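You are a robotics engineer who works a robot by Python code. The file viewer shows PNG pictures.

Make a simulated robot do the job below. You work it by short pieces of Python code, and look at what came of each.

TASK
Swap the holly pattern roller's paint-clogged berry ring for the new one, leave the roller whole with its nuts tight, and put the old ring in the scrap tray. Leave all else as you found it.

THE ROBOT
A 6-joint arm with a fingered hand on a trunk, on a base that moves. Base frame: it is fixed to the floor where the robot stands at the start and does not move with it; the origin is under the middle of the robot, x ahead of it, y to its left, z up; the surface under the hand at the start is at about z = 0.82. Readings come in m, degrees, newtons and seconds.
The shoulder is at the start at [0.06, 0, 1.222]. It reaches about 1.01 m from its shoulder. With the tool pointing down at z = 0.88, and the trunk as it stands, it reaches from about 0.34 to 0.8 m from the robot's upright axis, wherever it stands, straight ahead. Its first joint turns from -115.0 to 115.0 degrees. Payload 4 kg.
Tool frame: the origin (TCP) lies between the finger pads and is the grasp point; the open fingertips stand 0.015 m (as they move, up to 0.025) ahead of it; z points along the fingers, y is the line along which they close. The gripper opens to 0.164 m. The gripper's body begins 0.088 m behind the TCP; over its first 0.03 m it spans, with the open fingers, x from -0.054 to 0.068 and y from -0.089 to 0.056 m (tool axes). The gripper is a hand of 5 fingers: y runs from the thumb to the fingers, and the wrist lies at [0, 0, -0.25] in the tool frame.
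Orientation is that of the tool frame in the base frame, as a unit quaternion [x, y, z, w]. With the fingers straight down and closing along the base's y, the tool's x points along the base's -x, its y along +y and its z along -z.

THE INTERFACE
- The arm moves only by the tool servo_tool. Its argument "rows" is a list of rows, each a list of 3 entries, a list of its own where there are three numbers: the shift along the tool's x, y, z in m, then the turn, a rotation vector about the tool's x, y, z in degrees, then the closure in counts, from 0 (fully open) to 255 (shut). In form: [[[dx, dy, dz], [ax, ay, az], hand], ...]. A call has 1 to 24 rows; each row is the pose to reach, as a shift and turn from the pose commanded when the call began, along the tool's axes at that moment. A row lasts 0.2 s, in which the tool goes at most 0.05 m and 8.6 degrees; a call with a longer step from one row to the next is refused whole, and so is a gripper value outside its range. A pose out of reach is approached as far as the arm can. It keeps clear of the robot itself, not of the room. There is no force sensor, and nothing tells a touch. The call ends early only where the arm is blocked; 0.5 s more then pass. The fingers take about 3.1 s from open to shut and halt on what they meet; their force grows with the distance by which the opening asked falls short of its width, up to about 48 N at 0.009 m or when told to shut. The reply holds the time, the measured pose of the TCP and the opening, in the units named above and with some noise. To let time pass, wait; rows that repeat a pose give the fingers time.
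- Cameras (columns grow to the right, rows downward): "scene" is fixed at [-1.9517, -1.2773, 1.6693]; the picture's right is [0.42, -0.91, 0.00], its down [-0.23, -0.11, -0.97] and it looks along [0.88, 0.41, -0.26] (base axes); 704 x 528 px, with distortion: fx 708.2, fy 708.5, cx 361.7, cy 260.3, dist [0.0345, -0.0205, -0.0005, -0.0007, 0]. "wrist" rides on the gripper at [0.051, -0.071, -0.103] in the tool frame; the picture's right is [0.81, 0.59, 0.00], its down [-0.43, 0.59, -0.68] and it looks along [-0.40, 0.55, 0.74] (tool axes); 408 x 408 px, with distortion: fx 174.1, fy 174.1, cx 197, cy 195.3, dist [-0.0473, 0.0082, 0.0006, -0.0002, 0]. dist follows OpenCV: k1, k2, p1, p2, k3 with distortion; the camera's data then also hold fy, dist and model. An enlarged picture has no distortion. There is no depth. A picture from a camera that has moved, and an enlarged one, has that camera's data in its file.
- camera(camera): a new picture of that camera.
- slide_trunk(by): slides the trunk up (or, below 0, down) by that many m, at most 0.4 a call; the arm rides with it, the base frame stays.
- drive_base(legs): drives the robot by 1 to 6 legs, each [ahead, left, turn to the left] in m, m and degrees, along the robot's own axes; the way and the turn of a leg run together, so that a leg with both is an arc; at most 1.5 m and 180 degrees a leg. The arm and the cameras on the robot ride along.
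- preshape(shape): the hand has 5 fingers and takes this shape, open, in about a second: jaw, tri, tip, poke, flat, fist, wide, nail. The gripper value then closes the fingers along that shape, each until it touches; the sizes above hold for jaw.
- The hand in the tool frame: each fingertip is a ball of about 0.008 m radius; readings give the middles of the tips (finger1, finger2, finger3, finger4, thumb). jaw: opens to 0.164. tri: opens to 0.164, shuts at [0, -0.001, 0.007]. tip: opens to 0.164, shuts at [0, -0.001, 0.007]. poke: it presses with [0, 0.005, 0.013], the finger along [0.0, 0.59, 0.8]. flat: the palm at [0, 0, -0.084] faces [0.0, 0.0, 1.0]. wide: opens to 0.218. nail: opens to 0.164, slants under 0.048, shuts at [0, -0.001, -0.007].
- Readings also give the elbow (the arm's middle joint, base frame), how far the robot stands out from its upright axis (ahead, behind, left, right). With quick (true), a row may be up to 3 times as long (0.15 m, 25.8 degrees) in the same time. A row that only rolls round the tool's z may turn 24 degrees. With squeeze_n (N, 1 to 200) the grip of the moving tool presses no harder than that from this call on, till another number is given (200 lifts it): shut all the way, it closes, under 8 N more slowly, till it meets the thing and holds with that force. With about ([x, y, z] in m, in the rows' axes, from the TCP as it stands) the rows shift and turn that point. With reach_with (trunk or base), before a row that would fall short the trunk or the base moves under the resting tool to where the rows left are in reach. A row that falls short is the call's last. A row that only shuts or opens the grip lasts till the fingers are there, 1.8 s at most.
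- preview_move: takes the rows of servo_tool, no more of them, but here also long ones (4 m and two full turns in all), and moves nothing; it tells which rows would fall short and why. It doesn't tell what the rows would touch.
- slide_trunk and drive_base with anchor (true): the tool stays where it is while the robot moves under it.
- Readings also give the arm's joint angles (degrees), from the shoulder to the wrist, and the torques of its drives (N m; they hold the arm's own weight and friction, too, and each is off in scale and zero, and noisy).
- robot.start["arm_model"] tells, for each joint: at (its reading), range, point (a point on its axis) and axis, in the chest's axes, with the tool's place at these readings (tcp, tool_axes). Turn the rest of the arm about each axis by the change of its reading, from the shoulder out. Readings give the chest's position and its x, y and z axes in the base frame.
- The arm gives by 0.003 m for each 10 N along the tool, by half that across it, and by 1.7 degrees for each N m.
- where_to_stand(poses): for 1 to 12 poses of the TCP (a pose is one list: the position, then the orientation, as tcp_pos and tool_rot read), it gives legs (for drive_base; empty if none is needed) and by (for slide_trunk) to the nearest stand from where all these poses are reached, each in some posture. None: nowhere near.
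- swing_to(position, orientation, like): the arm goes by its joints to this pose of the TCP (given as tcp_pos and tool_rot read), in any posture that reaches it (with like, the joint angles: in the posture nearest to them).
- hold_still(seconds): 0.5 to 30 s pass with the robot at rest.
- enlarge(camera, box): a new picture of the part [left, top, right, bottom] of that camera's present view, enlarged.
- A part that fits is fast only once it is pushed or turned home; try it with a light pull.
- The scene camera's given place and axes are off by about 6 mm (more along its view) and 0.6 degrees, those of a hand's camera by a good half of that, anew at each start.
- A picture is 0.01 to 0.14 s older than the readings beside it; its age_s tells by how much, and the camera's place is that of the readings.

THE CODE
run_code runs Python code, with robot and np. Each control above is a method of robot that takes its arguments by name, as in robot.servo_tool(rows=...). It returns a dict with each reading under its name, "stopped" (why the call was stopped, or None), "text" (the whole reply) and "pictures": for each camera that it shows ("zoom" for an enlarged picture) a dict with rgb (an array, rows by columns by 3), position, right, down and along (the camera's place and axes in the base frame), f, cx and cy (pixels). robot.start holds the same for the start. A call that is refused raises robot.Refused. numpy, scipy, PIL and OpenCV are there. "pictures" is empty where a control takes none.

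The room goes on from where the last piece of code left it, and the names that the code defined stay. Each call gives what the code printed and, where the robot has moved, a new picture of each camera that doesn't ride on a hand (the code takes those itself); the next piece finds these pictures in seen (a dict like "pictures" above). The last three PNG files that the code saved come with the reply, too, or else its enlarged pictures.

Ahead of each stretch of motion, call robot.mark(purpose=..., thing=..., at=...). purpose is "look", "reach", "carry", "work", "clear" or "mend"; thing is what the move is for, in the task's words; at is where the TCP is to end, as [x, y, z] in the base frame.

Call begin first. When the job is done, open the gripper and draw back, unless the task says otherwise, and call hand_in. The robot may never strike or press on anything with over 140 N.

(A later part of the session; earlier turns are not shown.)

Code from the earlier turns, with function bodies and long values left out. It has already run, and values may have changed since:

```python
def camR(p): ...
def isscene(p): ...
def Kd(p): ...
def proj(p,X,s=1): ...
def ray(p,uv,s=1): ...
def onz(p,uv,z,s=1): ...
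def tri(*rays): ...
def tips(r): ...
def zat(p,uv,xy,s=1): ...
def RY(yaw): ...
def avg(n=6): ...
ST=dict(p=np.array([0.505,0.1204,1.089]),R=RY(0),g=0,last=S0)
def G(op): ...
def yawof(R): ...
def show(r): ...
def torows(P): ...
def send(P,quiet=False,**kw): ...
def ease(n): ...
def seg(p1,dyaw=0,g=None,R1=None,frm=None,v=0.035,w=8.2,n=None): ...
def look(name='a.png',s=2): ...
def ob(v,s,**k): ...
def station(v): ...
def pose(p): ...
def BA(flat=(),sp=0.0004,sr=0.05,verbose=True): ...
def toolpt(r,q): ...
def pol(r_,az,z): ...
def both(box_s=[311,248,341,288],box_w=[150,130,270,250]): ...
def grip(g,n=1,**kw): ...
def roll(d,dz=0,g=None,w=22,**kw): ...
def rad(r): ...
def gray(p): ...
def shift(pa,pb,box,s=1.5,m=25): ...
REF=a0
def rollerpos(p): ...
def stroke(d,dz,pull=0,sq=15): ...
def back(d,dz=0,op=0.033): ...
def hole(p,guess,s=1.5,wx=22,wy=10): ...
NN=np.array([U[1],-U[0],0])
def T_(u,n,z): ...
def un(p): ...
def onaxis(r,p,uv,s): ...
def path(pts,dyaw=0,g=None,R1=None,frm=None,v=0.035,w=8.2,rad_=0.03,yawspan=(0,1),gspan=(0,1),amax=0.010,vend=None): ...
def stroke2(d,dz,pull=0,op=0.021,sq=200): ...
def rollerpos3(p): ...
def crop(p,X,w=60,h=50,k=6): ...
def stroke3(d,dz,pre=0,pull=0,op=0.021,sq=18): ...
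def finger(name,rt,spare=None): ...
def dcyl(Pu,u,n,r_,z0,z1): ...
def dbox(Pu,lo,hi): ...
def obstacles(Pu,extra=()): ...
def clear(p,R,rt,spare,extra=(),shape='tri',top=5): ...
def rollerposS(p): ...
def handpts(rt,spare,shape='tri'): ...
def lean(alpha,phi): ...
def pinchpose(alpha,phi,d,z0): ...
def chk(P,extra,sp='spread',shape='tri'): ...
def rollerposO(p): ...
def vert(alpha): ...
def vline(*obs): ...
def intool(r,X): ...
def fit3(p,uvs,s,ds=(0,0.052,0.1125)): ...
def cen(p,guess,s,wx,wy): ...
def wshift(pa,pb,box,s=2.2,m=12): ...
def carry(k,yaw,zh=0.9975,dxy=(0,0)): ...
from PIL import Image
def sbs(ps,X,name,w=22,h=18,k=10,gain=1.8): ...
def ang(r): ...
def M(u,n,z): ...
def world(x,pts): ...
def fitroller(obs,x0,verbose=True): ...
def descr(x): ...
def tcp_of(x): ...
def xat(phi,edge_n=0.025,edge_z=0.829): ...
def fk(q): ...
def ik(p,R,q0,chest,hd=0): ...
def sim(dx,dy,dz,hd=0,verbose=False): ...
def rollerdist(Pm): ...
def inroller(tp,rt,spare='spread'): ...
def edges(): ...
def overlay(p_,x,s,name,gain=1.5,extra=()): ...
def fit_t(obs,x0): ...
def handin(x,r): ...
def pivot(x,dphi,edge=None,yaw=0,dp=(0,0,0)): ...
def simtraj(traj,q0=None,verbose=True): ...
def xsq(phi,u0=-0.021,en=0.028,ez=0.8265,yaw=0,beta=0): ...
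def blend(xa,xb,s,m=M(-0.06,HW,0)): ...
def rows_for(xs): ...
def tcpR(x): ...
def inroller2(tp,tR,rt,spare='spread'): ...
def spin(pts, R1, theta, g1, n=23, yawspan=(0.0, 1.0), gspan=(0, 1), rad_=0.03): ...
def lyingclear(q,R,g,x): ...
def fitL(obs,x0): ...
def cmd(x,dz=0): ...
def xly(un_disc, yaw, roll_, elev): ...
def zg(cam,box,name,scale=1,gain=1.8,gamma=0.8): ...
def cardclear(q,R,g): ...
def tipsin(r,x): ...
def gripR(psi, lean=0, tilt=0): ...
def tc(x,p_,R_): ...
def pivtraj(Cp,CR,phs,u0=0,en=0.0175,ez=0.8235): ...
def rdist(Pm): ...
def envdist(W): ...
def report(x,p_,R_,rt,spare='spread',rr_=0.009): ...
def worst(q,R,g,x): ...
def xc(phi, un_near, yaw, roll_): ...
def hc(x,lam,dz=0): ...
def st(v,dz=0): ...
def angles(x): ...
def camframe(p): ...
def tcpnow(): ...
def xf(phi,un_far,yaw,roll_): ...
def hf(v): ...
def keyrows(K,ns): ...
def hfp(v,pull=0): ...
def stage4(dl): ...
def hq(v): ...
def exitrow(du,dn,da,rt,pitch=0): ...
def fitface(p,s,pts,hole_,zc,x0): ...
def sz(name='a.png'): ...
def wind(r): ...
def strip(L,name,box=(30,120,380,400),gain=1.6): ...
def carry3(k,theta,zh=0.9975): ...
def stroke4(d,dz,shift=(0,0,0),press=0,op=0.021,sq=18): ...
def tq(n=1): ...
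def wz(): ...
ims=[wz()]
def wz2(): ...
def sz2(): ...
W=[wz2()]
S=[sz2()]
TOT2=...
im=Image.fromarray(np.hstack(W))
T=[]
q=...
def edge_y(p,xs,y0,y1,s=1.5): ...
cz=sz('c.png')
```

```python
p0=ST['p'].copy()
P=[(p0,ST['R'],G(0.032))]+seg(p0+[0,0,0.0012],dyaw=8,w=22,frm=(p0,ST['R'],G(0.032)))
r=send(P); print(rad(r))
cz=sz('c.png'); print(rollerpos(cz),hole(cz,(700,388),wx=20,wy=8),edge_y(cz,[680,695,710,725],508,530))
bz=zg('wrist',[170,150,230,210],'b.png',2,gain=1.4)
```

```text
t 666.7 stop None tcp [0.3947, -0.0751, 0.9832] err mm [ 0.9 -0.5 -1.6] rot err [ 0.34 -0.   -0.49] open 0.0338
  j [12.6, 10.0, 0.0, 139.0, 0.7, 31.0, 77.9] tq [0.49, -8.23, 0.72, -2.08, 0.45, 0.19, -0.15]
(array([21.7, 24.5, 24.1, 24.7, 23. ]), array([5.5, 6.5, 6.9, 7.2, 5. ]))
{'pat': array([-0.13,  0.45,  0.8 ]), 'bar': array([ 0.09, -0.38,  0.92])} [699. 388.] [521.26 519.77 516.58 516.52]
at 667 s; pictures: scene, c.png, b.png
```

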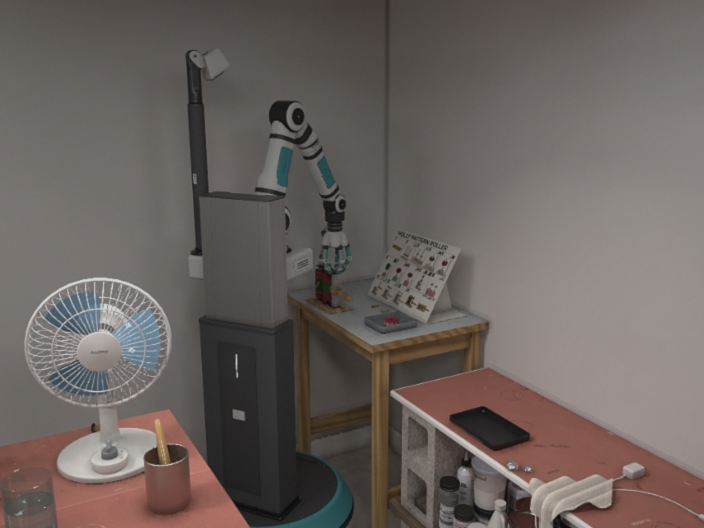

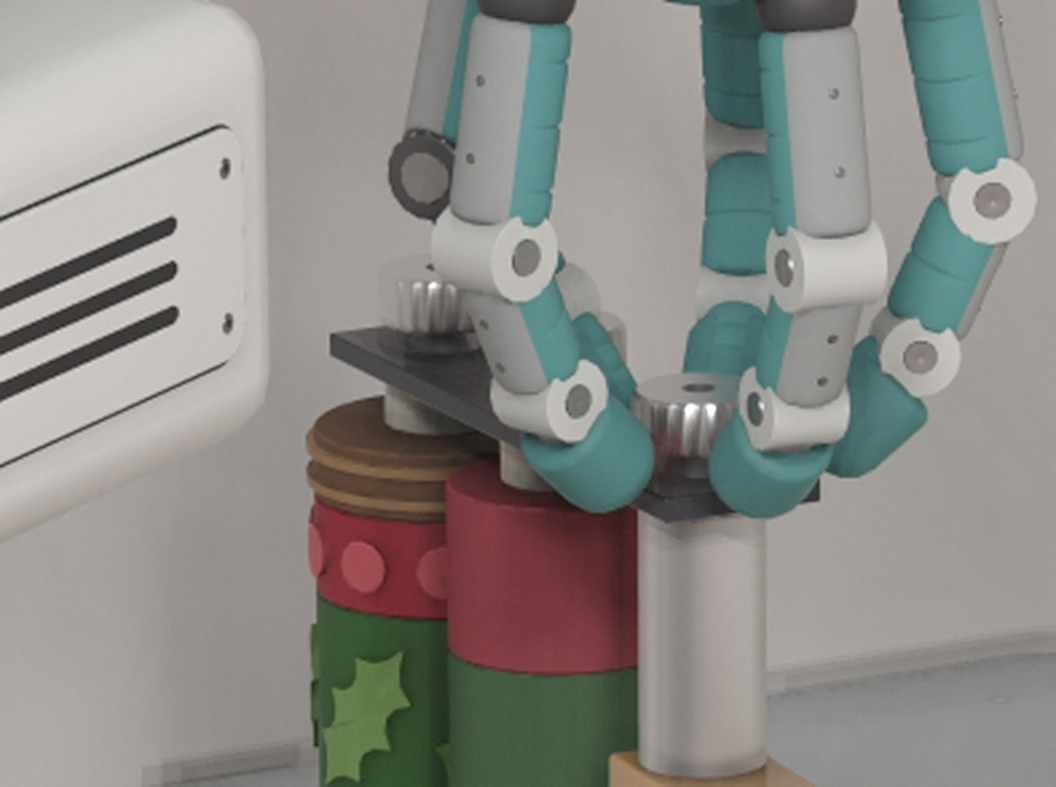

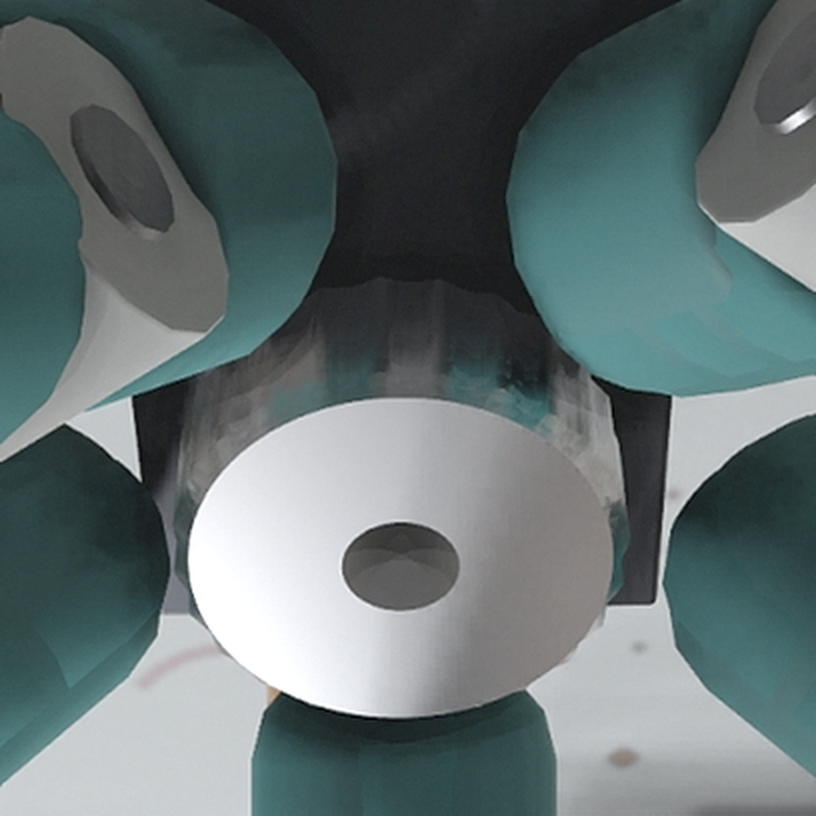

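```python
off=ST['R'].apply([-0.81,-0.59,0])*0.0008; print(off*1000, ST['p'])
p0=ST['p']+off+[0,0,0.0012]
P=[(p0,ST['R'],ST['g']),(p0,ST['R'],G(0.021)),(p0+[0,0,-0.0013],ST['R'],G(0.021))]
r=send(P,squeeze_n=22); print(rad(r)); TOT3=0
W=[wz2()]
for d in (7,6,6):
    r=roll(-d,quiet=True); TOT3+=d
    cz=sz('c.png'); rp=rollerpos(cz); W.append(wz2())
    print(TOT3,r['joint torques'],r['joint angles'][6],rad(r)[0],rp,hole(cz,(700,388),wx=20,wy=8))
    if r['joint torques'][6]>0.19 or abs(rp['pat'][0])>1.2 or rad(r)[0].mean()<16: break
im=Image.fromarray(np.hstack(W)); im.resize((int(im.width*1.1),int(im.height*1.1)),Image.LANCZOS).save('b.png')
```

```text
[-0.6397  0.4832  0.    ] [ 0.3938 -0.0746  0.9848]
t 667.8 stop None tcp [0.3942, -0.0738, 0.9809] err mm [ 1.   0.3 -3.8] rot err [ 0.    0.11 -0.38] open 0.0288
  j [12.3, 10.3, 0.0, 139.0, 0.1, 30.8, 78.6] tq [0.01, -11.23, 0.73, -5.18, 0.5, -0.26, -0.12]
(array([15.1, 14.4, 15.6, 15.2, 14.9]), array([2. , 3.3, 1.9, 3.2, 2.6]))
7 [-0.2, -10.8, 0.76, -5.67, 0.6, -0.31, 0.04] 85.5 [14.7 14.2 15.  15.2 14.5] {'pat': array([-0.06,  0.42,  0.8 ]), 'bar': array([0.19, 0.28, 0.96])} [704.4 389.7]
at 669 s; pictures: scene, c.png, b.png
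```

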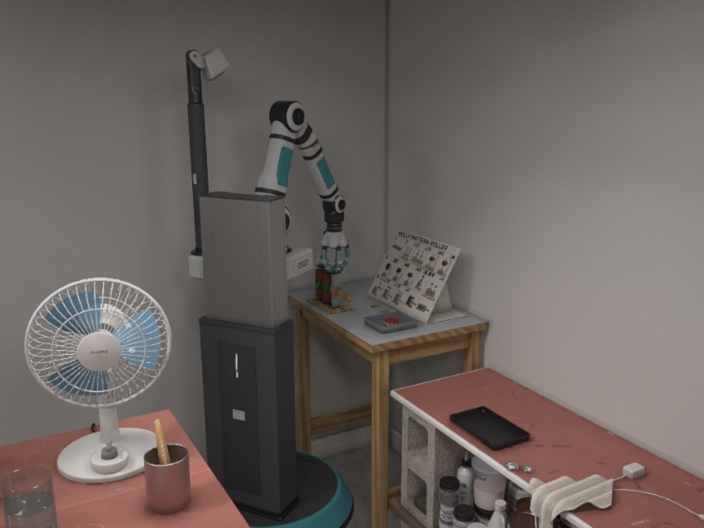

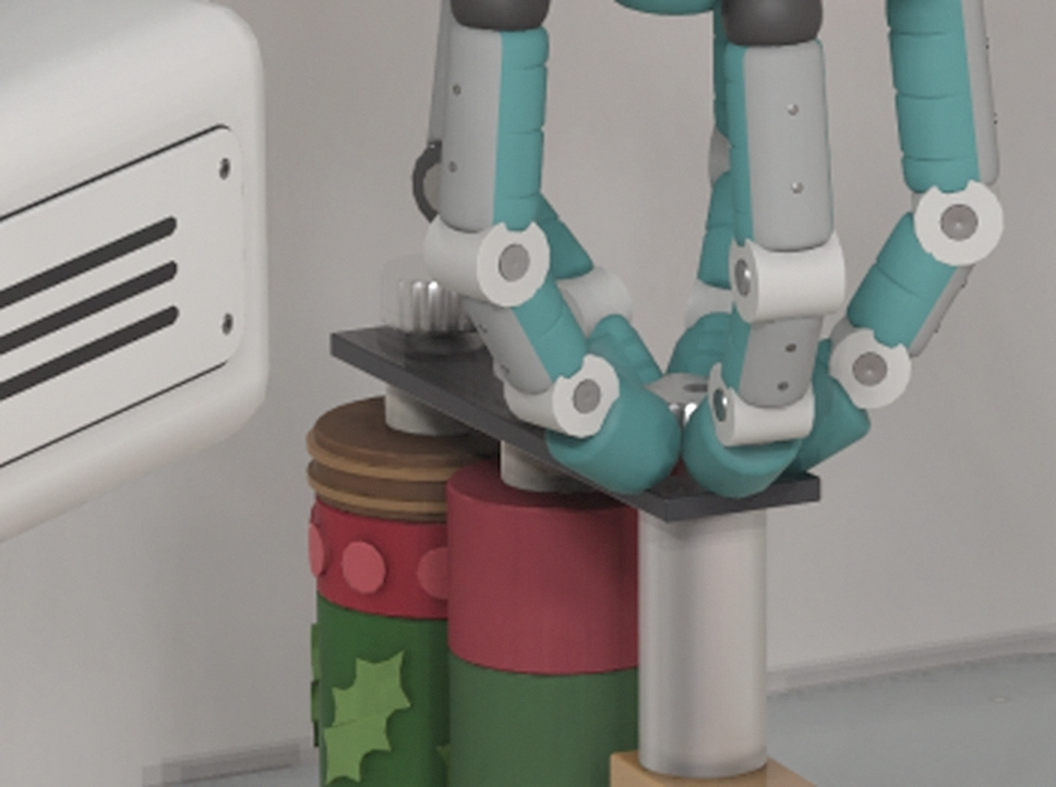

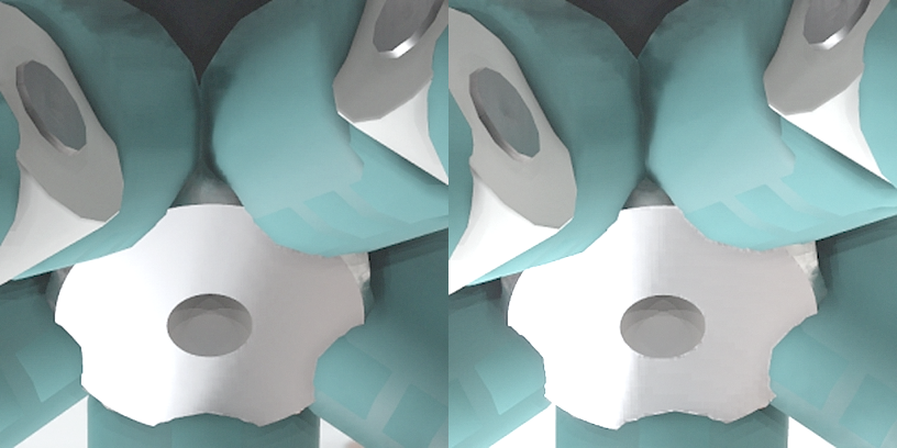

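```python
print(r['chest position'], r['tcp_pos'])
W=[wz2()]
for d in (6,6):
    r=roll(-d,quiet=True); TOT3+=d
    cz=sz('c.png'); rp=rollerpos(cz); W.append(wz2())
    print(TOT3,r['tcp_pos'],r['joint torques'],r['joint angles'][6],rad(r),rp)
    if r['joint torques'][6]>0.19 or abs(rp['pat'][0])>1.2: break
im=Image.fromarray(np.hstack(W)); im.resize((int(im.width*1.3),int(im.height*1.3)),Image.LANCZOS).save('b.png')
```

```text
[0.0023, -0.0002, 1.2196] [0.3939, -0.0736, 0.9807]
13 [0.394, -0.0739, 0.9807] [1.24, -10.82, 0.56, -5.23, 0.27, -0.24, 0.15] 90.9 (array([14.7, 14.8, 14. , 15. , 15.3]), array([3.4, 2.2, 1.9, 3.4, 3.9])) {'pat': array([-0.01,  0.43,  0.8 ]), 'bar': array([0.13, 0.22, 0.95])}
19 [0.3937, -0.0735, 0.9807] [0.99, -11.36, 0.73, -4.73, 0.52, -0.14, 0.13] 96.9 (array([14.7, 14.8, 15.1, 13.2, 15.3]), array([3.5, 2.2, 2.4, 3.6, 3.9])) {'pat': array([-0.04,  0.43,  0.8 ]), 'bar': array([-0.07,  0.19,  0.94])}
at 670 s; pictures: scene, c.png, b.png
```

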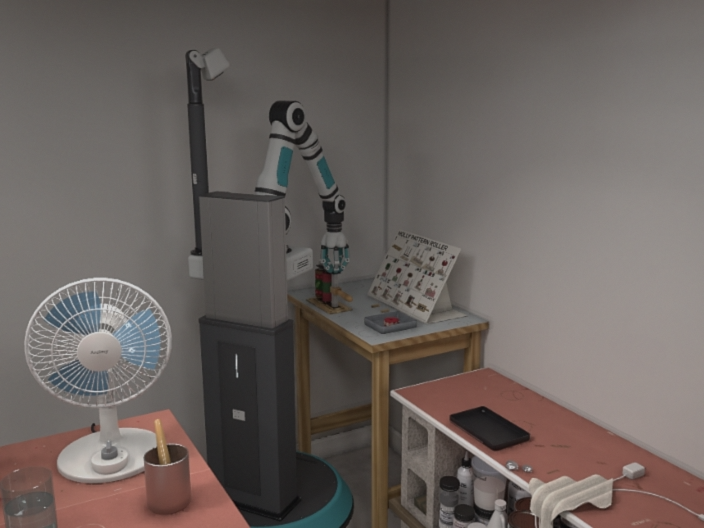

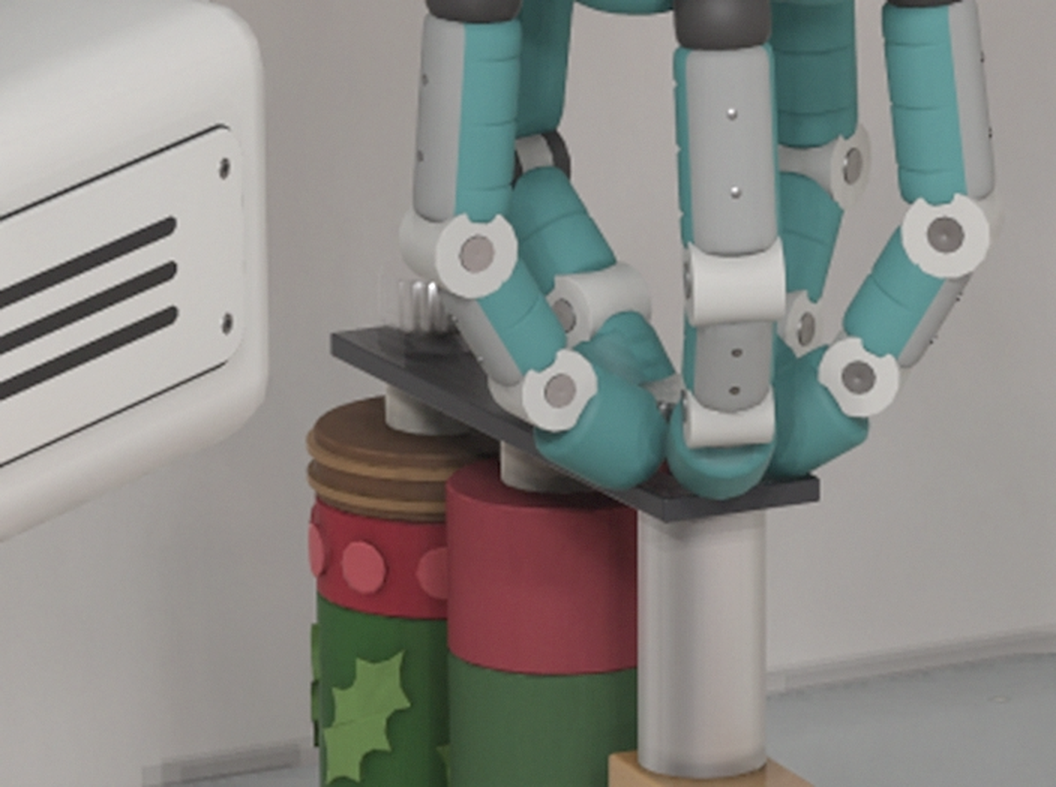

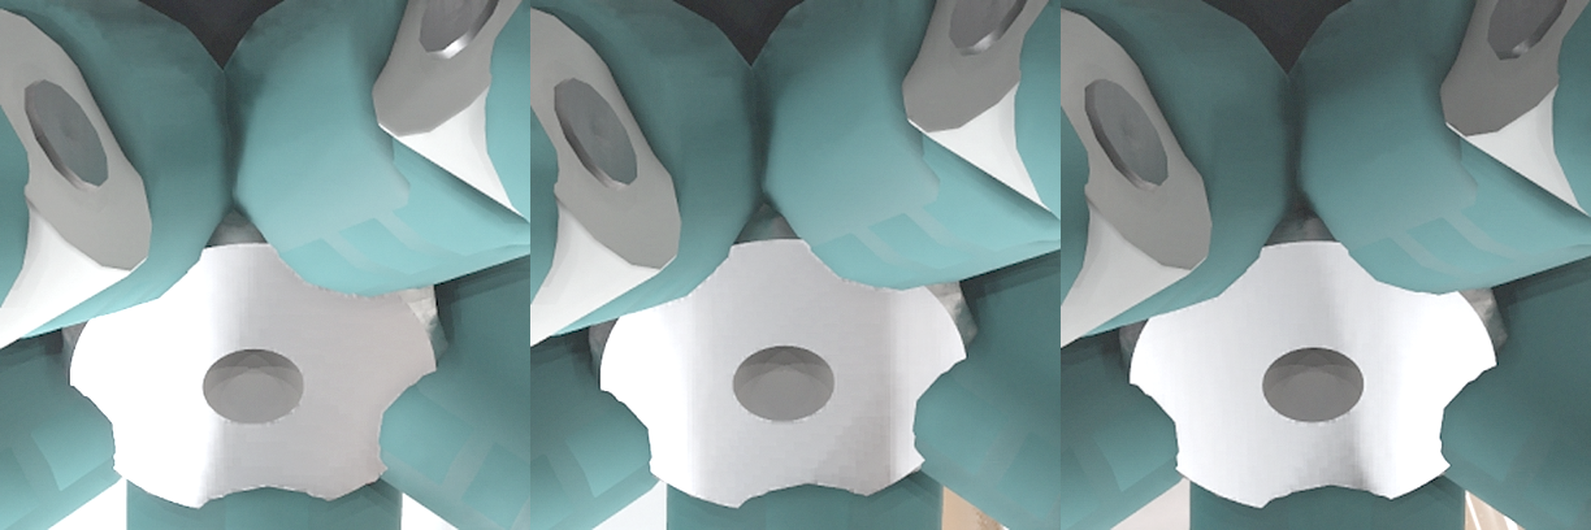

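```python
def hz():
    p=robot.enlarge(camera='wrist',box=[196,187,208,199])['pictures']['zoom']; a=np.asarray(p['rgb']).astype(float).mean(2)
    from scipy.ndimage import gaussian_filter
    a=gaussian_filter(a,1.5); c=a[150:260,130:280]; lo,hi=np.percentile(c,2),np.percentile(c,90)
    return np.clip((a-lo)/(hi-lo+1e-6)*200+20,0,255).astype(np.uint8)
Hh=[hz()]
for d in (6,6):
    r=roll(-d,quiet=True); TOT3+=d
    cz=sz('c.png'); rp=rollerpos(cz); Hh.append(hz())
    print(TOT3,r['tcp_pos'],r['joint torques'],r['joint angles'][6],rad(r),rp)
    if r['joint torques'][6]>0.19 or abs(rp['pat'][0])>1.2: break
Image.fromarray(np.hstack(Hh)).save('b.png')
```

```text
25 [0.3929, -0.0761, 0.9832] [-1.78, -9.79, 0.76, -4.9, 1.06, -0.73, -0.25] 103.3 (array([16.3, 13.2, 10.1,  8.2, 11.7]), array([-8. , -4.3, -3.3, -1.3,  1.3])) {'pat': array([2.69, 2.93, 0.76]), 'bar': array([5.21, 1.7 , 0.97])}
at 671 s; pictures: scene, c.png, b.png
```

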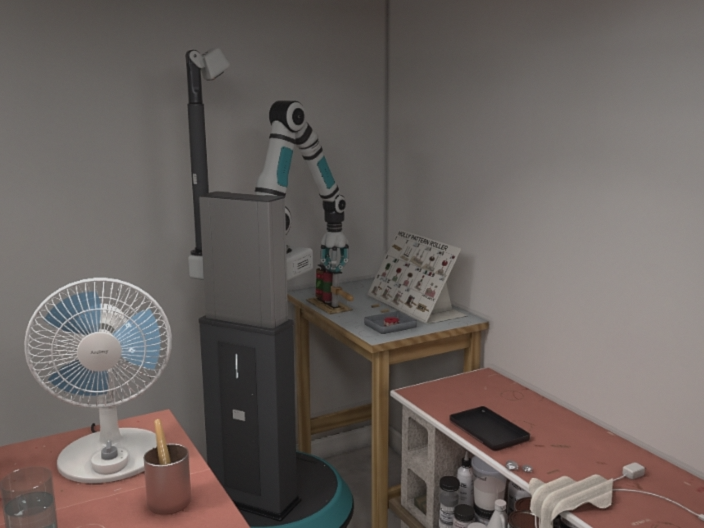

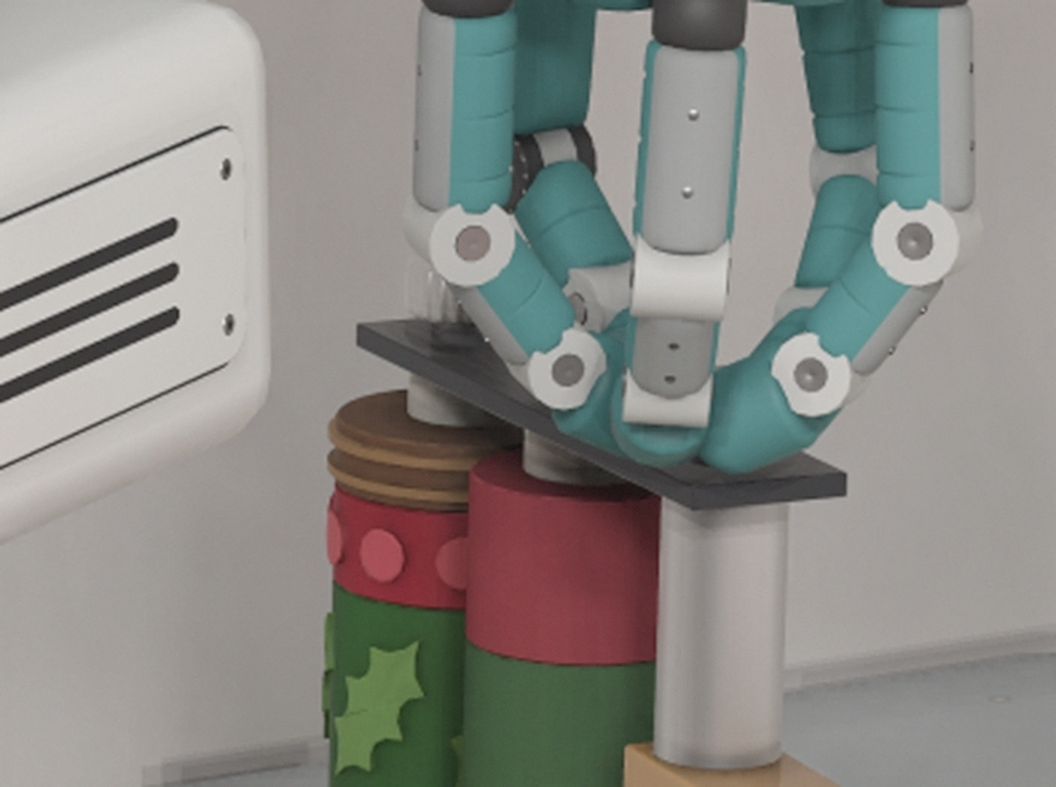

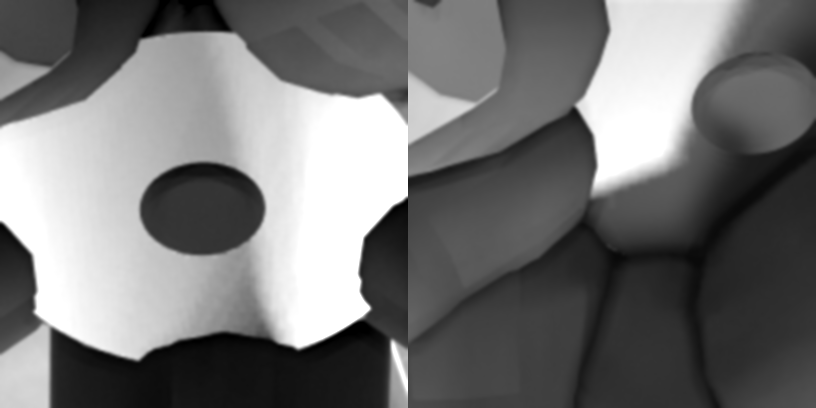

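```python
cz=zg('scene',[305,240,375,320],'c.png',1.3,gain=1.6); bz=zg('wrist',[130,110,280,260],'b.png',2,gain=1.4); az=sz('a.png'); print(rollerpos(az)); print(np.array(r['fingertips'])*1000)
```

```text
{'pat': array([2.69, 2.92, 0.76]), 'bar': array([5.21, 1.7 , 0.97])}
[[  6.5  14.9  -8. ]
 [ -7.3  11.   -4.3]
 [-10.1   0.   -3.3]
 [ -4.   -7.2  -1.3]
 [  0.3 -11.7   1.3]]
at 671 s; pictures: c.png, b.png, a.png
```

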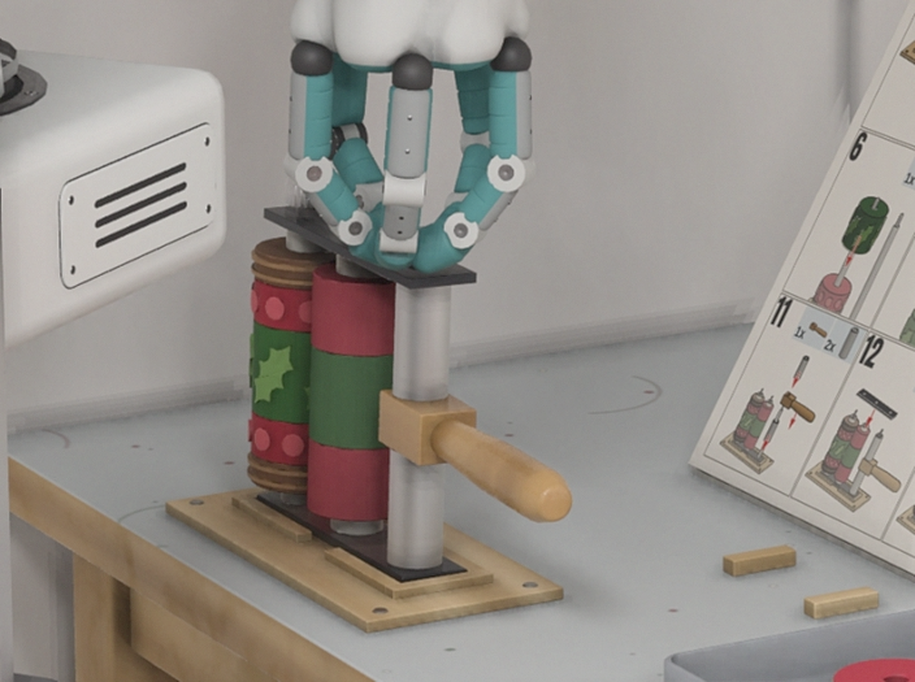

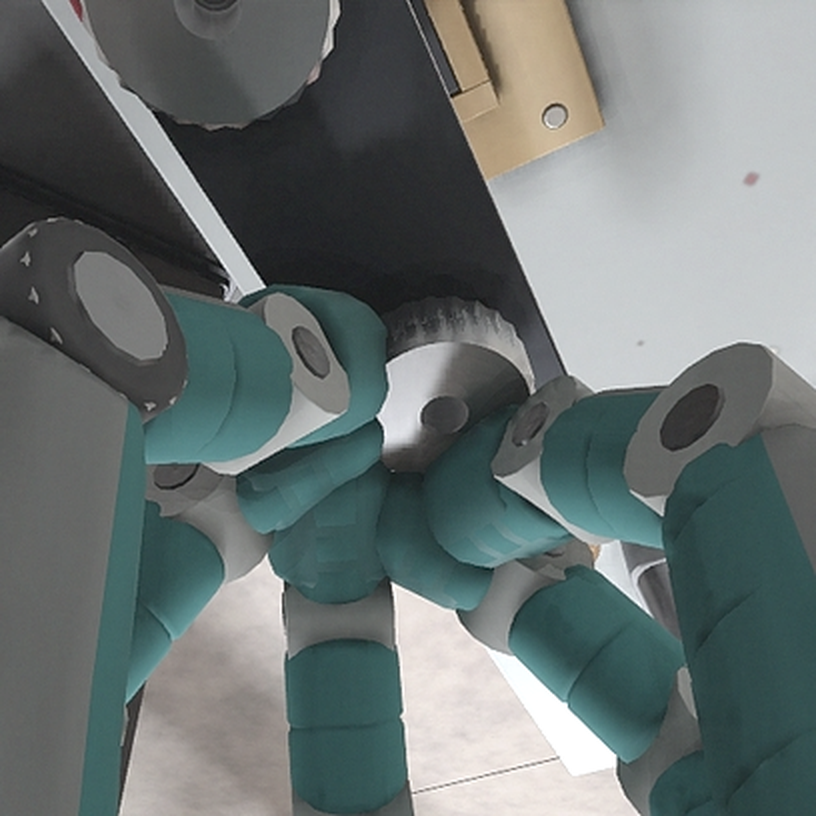

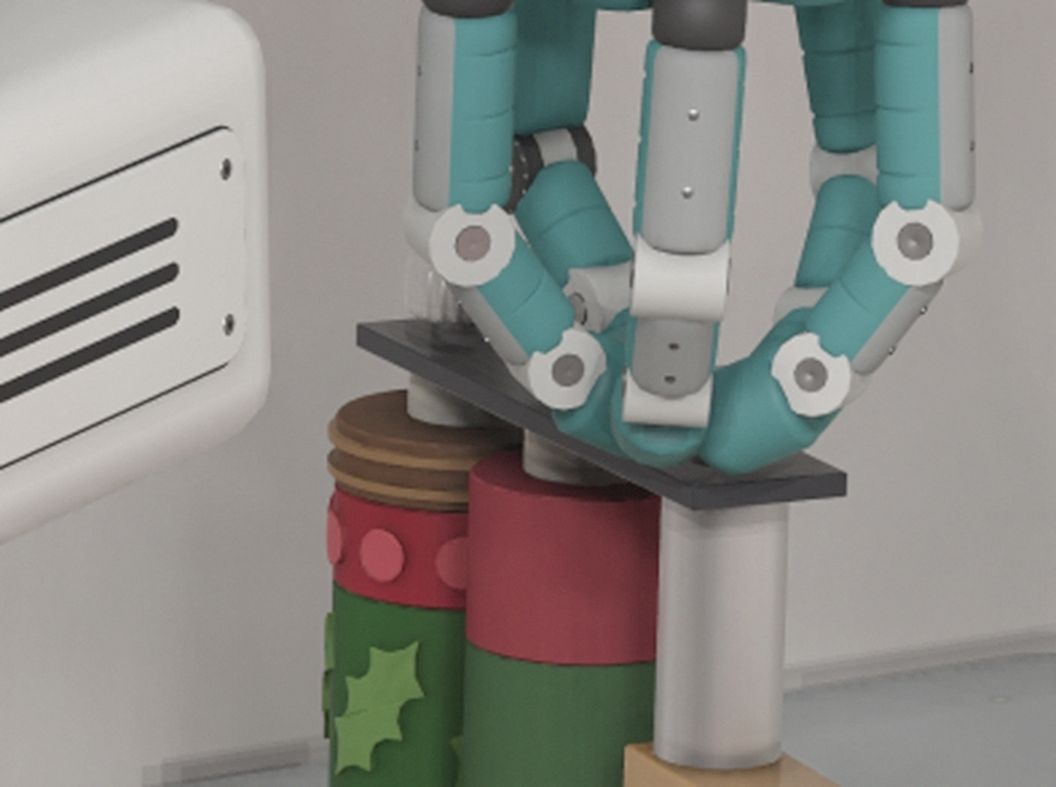

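```python
print(ST['R'].apply([1,0,0]), NN)
NN3=np.array([0.8134,-0.5817,0])
p1=ST['p']-0.006*NN3
robot.mark(purpose='mend',thing='set the tipped roller upright in its jig',at=[float(x) for x in p1])
r=send(seg(p1,n=3)); print(np.array(r['fingertips'])*1000)
cz=zg('scene',[305,240,375,320],'c.png',1.3,gain=1.6); bz=zg('wrist',[130,110,280,260],'b.png',2,gain=1.4); az=sz('a.png'); print(rollerpos(az))
```

```text
[ 0.8988 -0.4384  0.    ] [ 0.8134 -0.5817  0.    ]
t 671.8 stop None tcp [0.3868, -0.0741, 0.9861] err mm [-1.5 -3.5  1.4] rot err [-0.47 -0.01 -0.35] open 0.0209
  j [11.9, 8.7, 0.0, 140.3, -0.8, 31.0, 104.8] tq [-3.54, -7.97, 0.9, -5.38, 1.65, -1.61, -0.19]
[[  8.2  13.8  -4.3]
 [ -2.7  13.    0.7]
 [ -8.4   3.9   1.7]
 [ -4.4  -4.1   0.4]
 [  0.1 -12.7   3.6]]
{'pat': array([2.5 , 2.45, 0.77]), 'bar': array([4.63, 1.19, 0.98])}
at 672 s; pictures: scene, c.png, b.png, a.png
```

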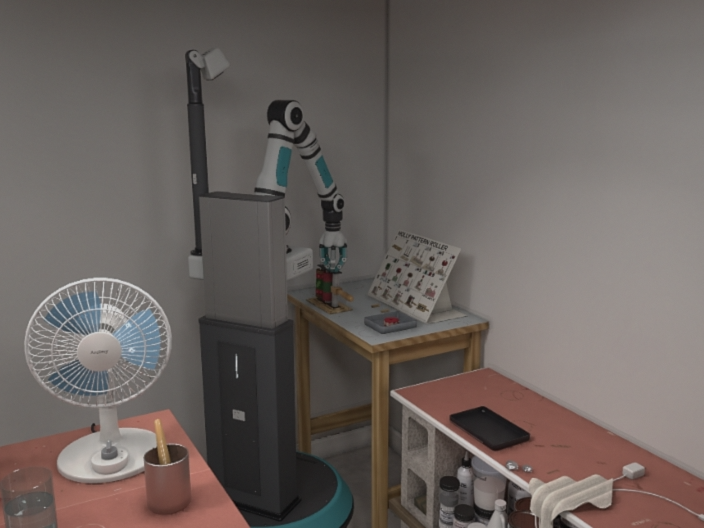

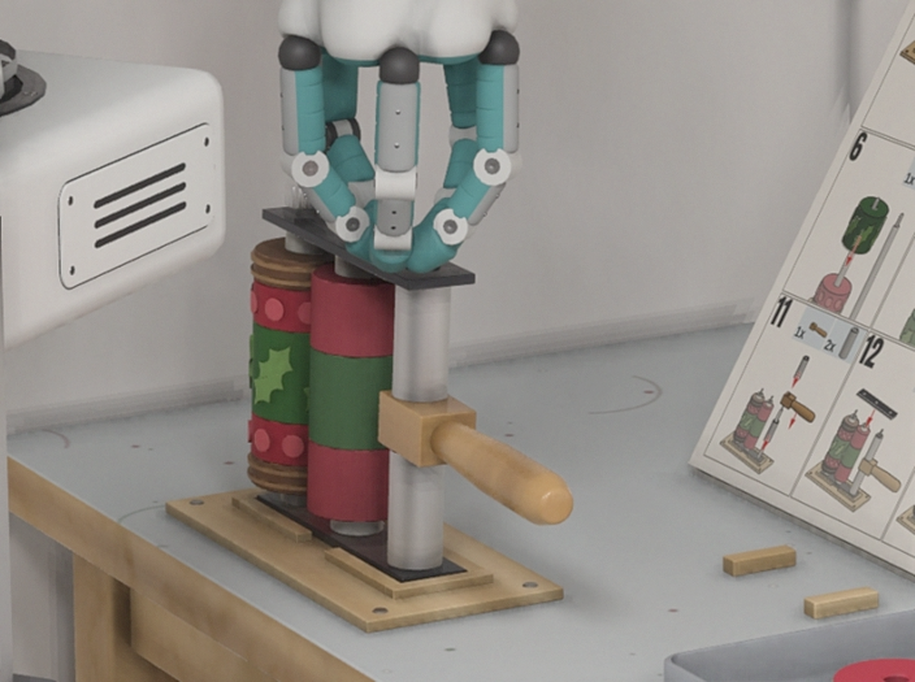

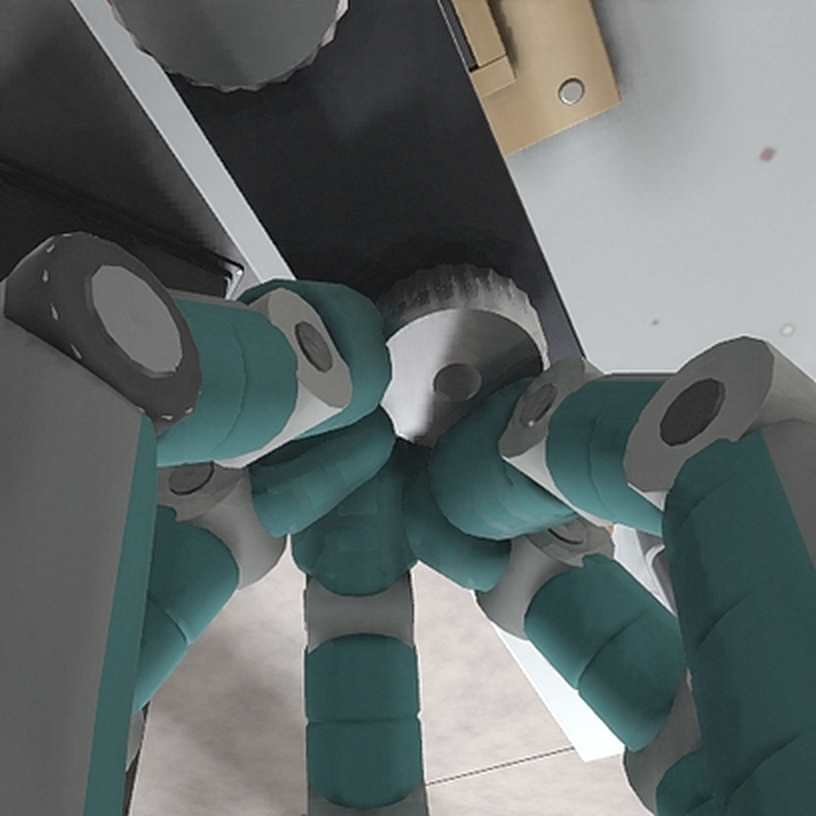

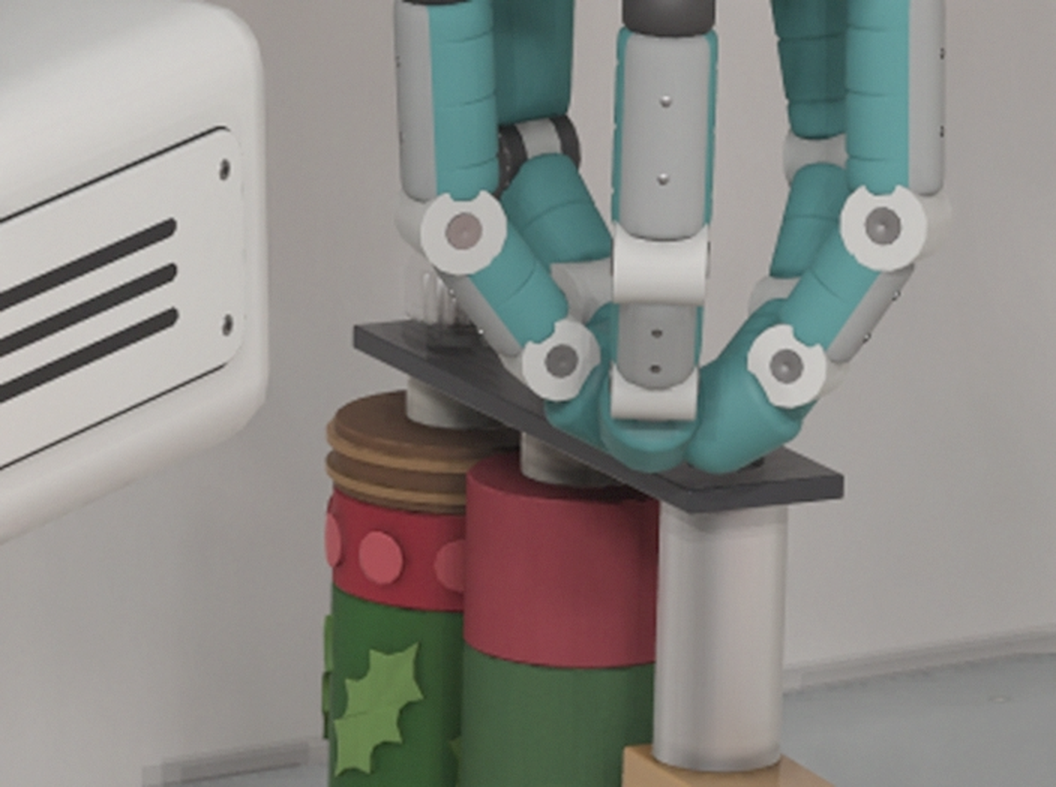

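```python
TX=ST['R'].apply([1,0,0]); TY=ST['R'].apply([0,1,0])
def ease_step(dx,dy,dz,sq,g=None,n=2):
    r=send(seg(ST['p']+TX*dx/1000+TY*dy/1000+[0,0,dz/1000],n=n,g=g),squeeze_n=sq); print(np.array(r['fingertips'])*1000)
    return r
def views():
    global cz,bz,az
    cz=zg('scene',[305,240,375,320],'c.png',1.3,gain=1.6); bz=zg('wrist',[130,110,280,260],'b.png',2,gain=1.4); az=sz('a.png'); print(rollerpos(az))
r=ease_step(-2,4,0,13); views()
```

```text
t 672.5 stop None tcp [0.3834, -0.0748, 0.9874] err mm [-1.3 -1.5  2.7] rot err [-0.39 -0.15 -0.49] open 0.0183
  j [12.3, 8.2, 0.0, 140.7, -0.7, 31.0, 104.5] tq [-2.64, -6.89, 0.56, -4.07, 1.32, -1.5, -0.19]
[[  8.9  13.2  -1.4]
 [ -0.5  14.8   3.1]
 [-11.    8.2   4.9]
 [ -9.5  -3.6   5.4]
 [  0.1 -17.2   5.7]]
{'pat': array([2.25, 2.23, 0.77]), 'bar': array([4.22, 1.07, 0.96])}
at 673 s; pictures: scene, c.png, b.png, a.png
```

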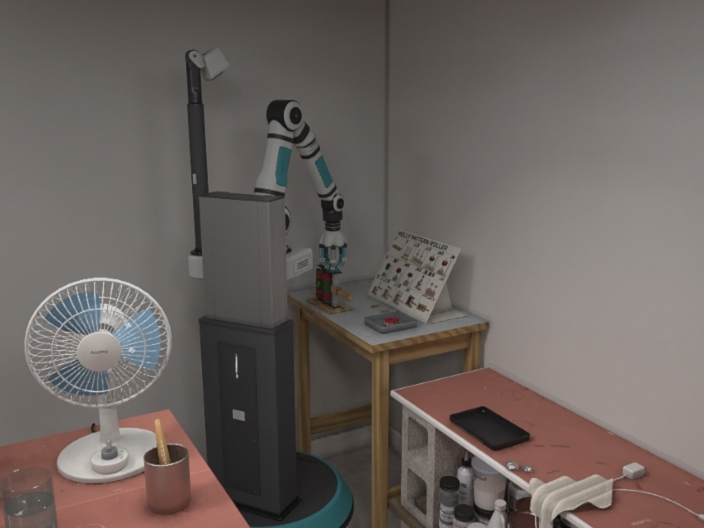

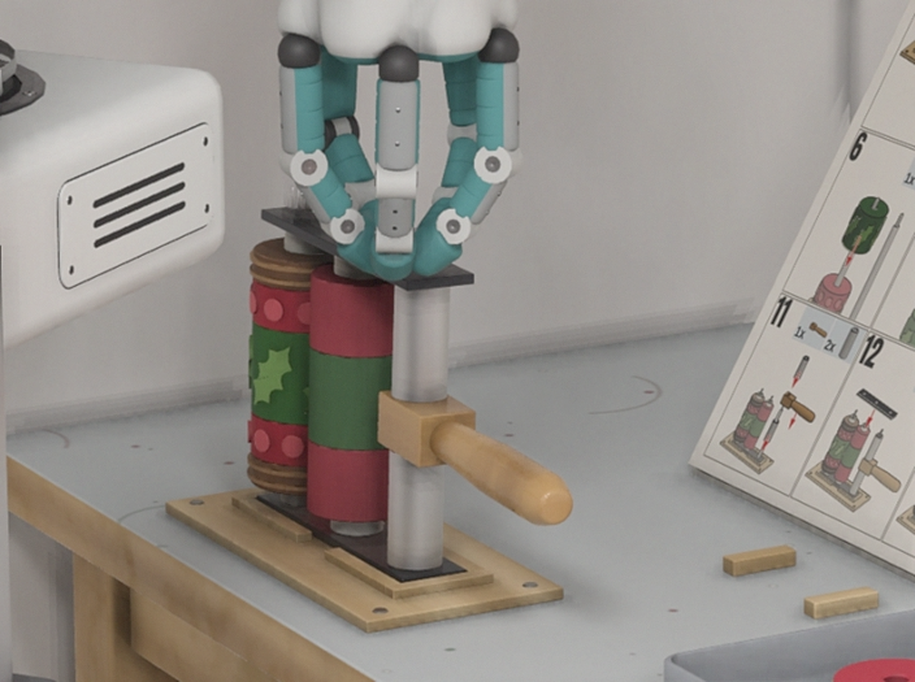

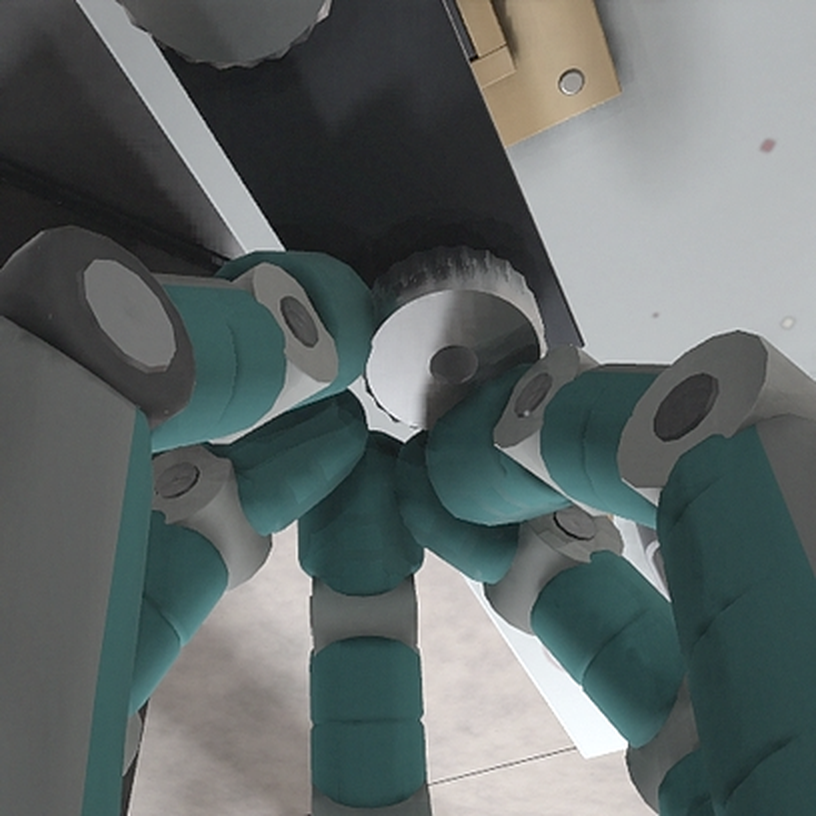

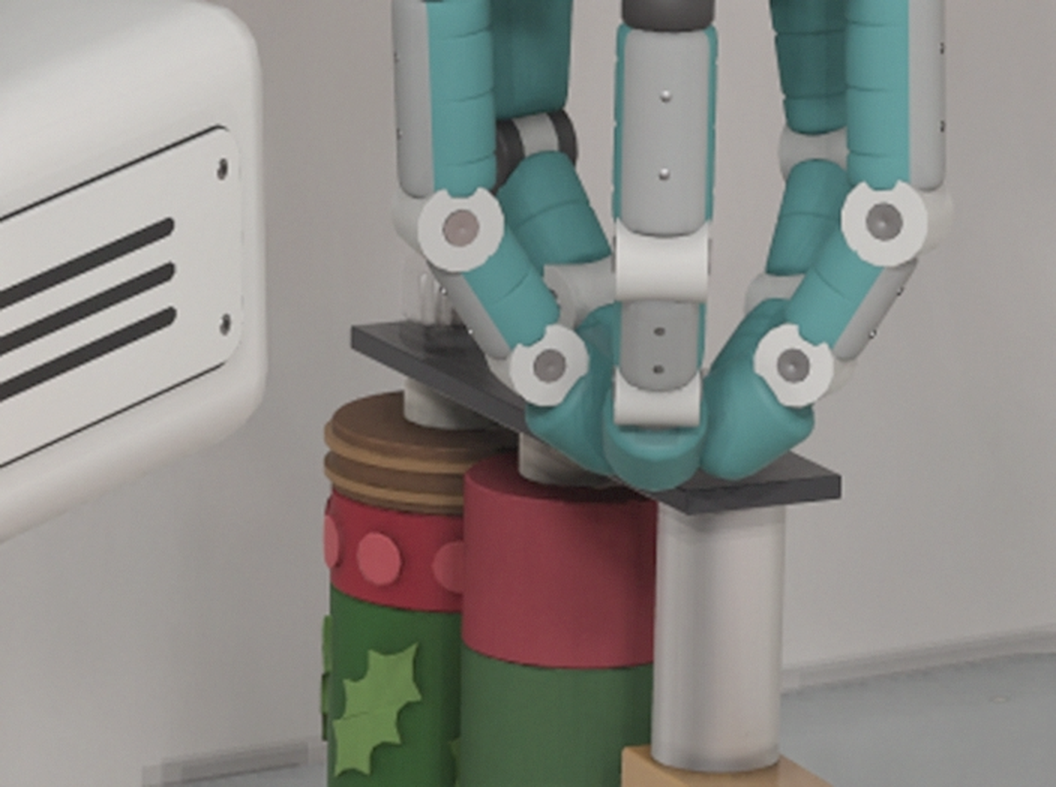

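```python
r=ease_step(-17,19,10,13,g=G(0.030),n=6); views()
```

```text
t 674.1 stop None tcp [0.3603, -0.0855, 0.9937] err mm [-0.8 -2.5 -1. ] rot err [-0.06  0.25 -0.49] open 0.0312
  j [15.3, 4.7, 0.0, 144.0, -0.1, 31.4, 101.0] tq [-1.21, -9.53, 0.74, -6.29, 0.98, -1.08, -0.23]
[[ 23.3  -5.3   5.6]
 [ 13.2  19.3   6.3]
 [-12.6  17.9   7.7]
 [-21.8  -7.    5.7]
 [ -0.1 -23.5   5.6]]
{'pat': array([1.07, 1.28, 0.78]), 'bar': array([2.31, 0.56, 0.87])}
at 674 s; pictures: scene, c.png, b.png, a.png
```

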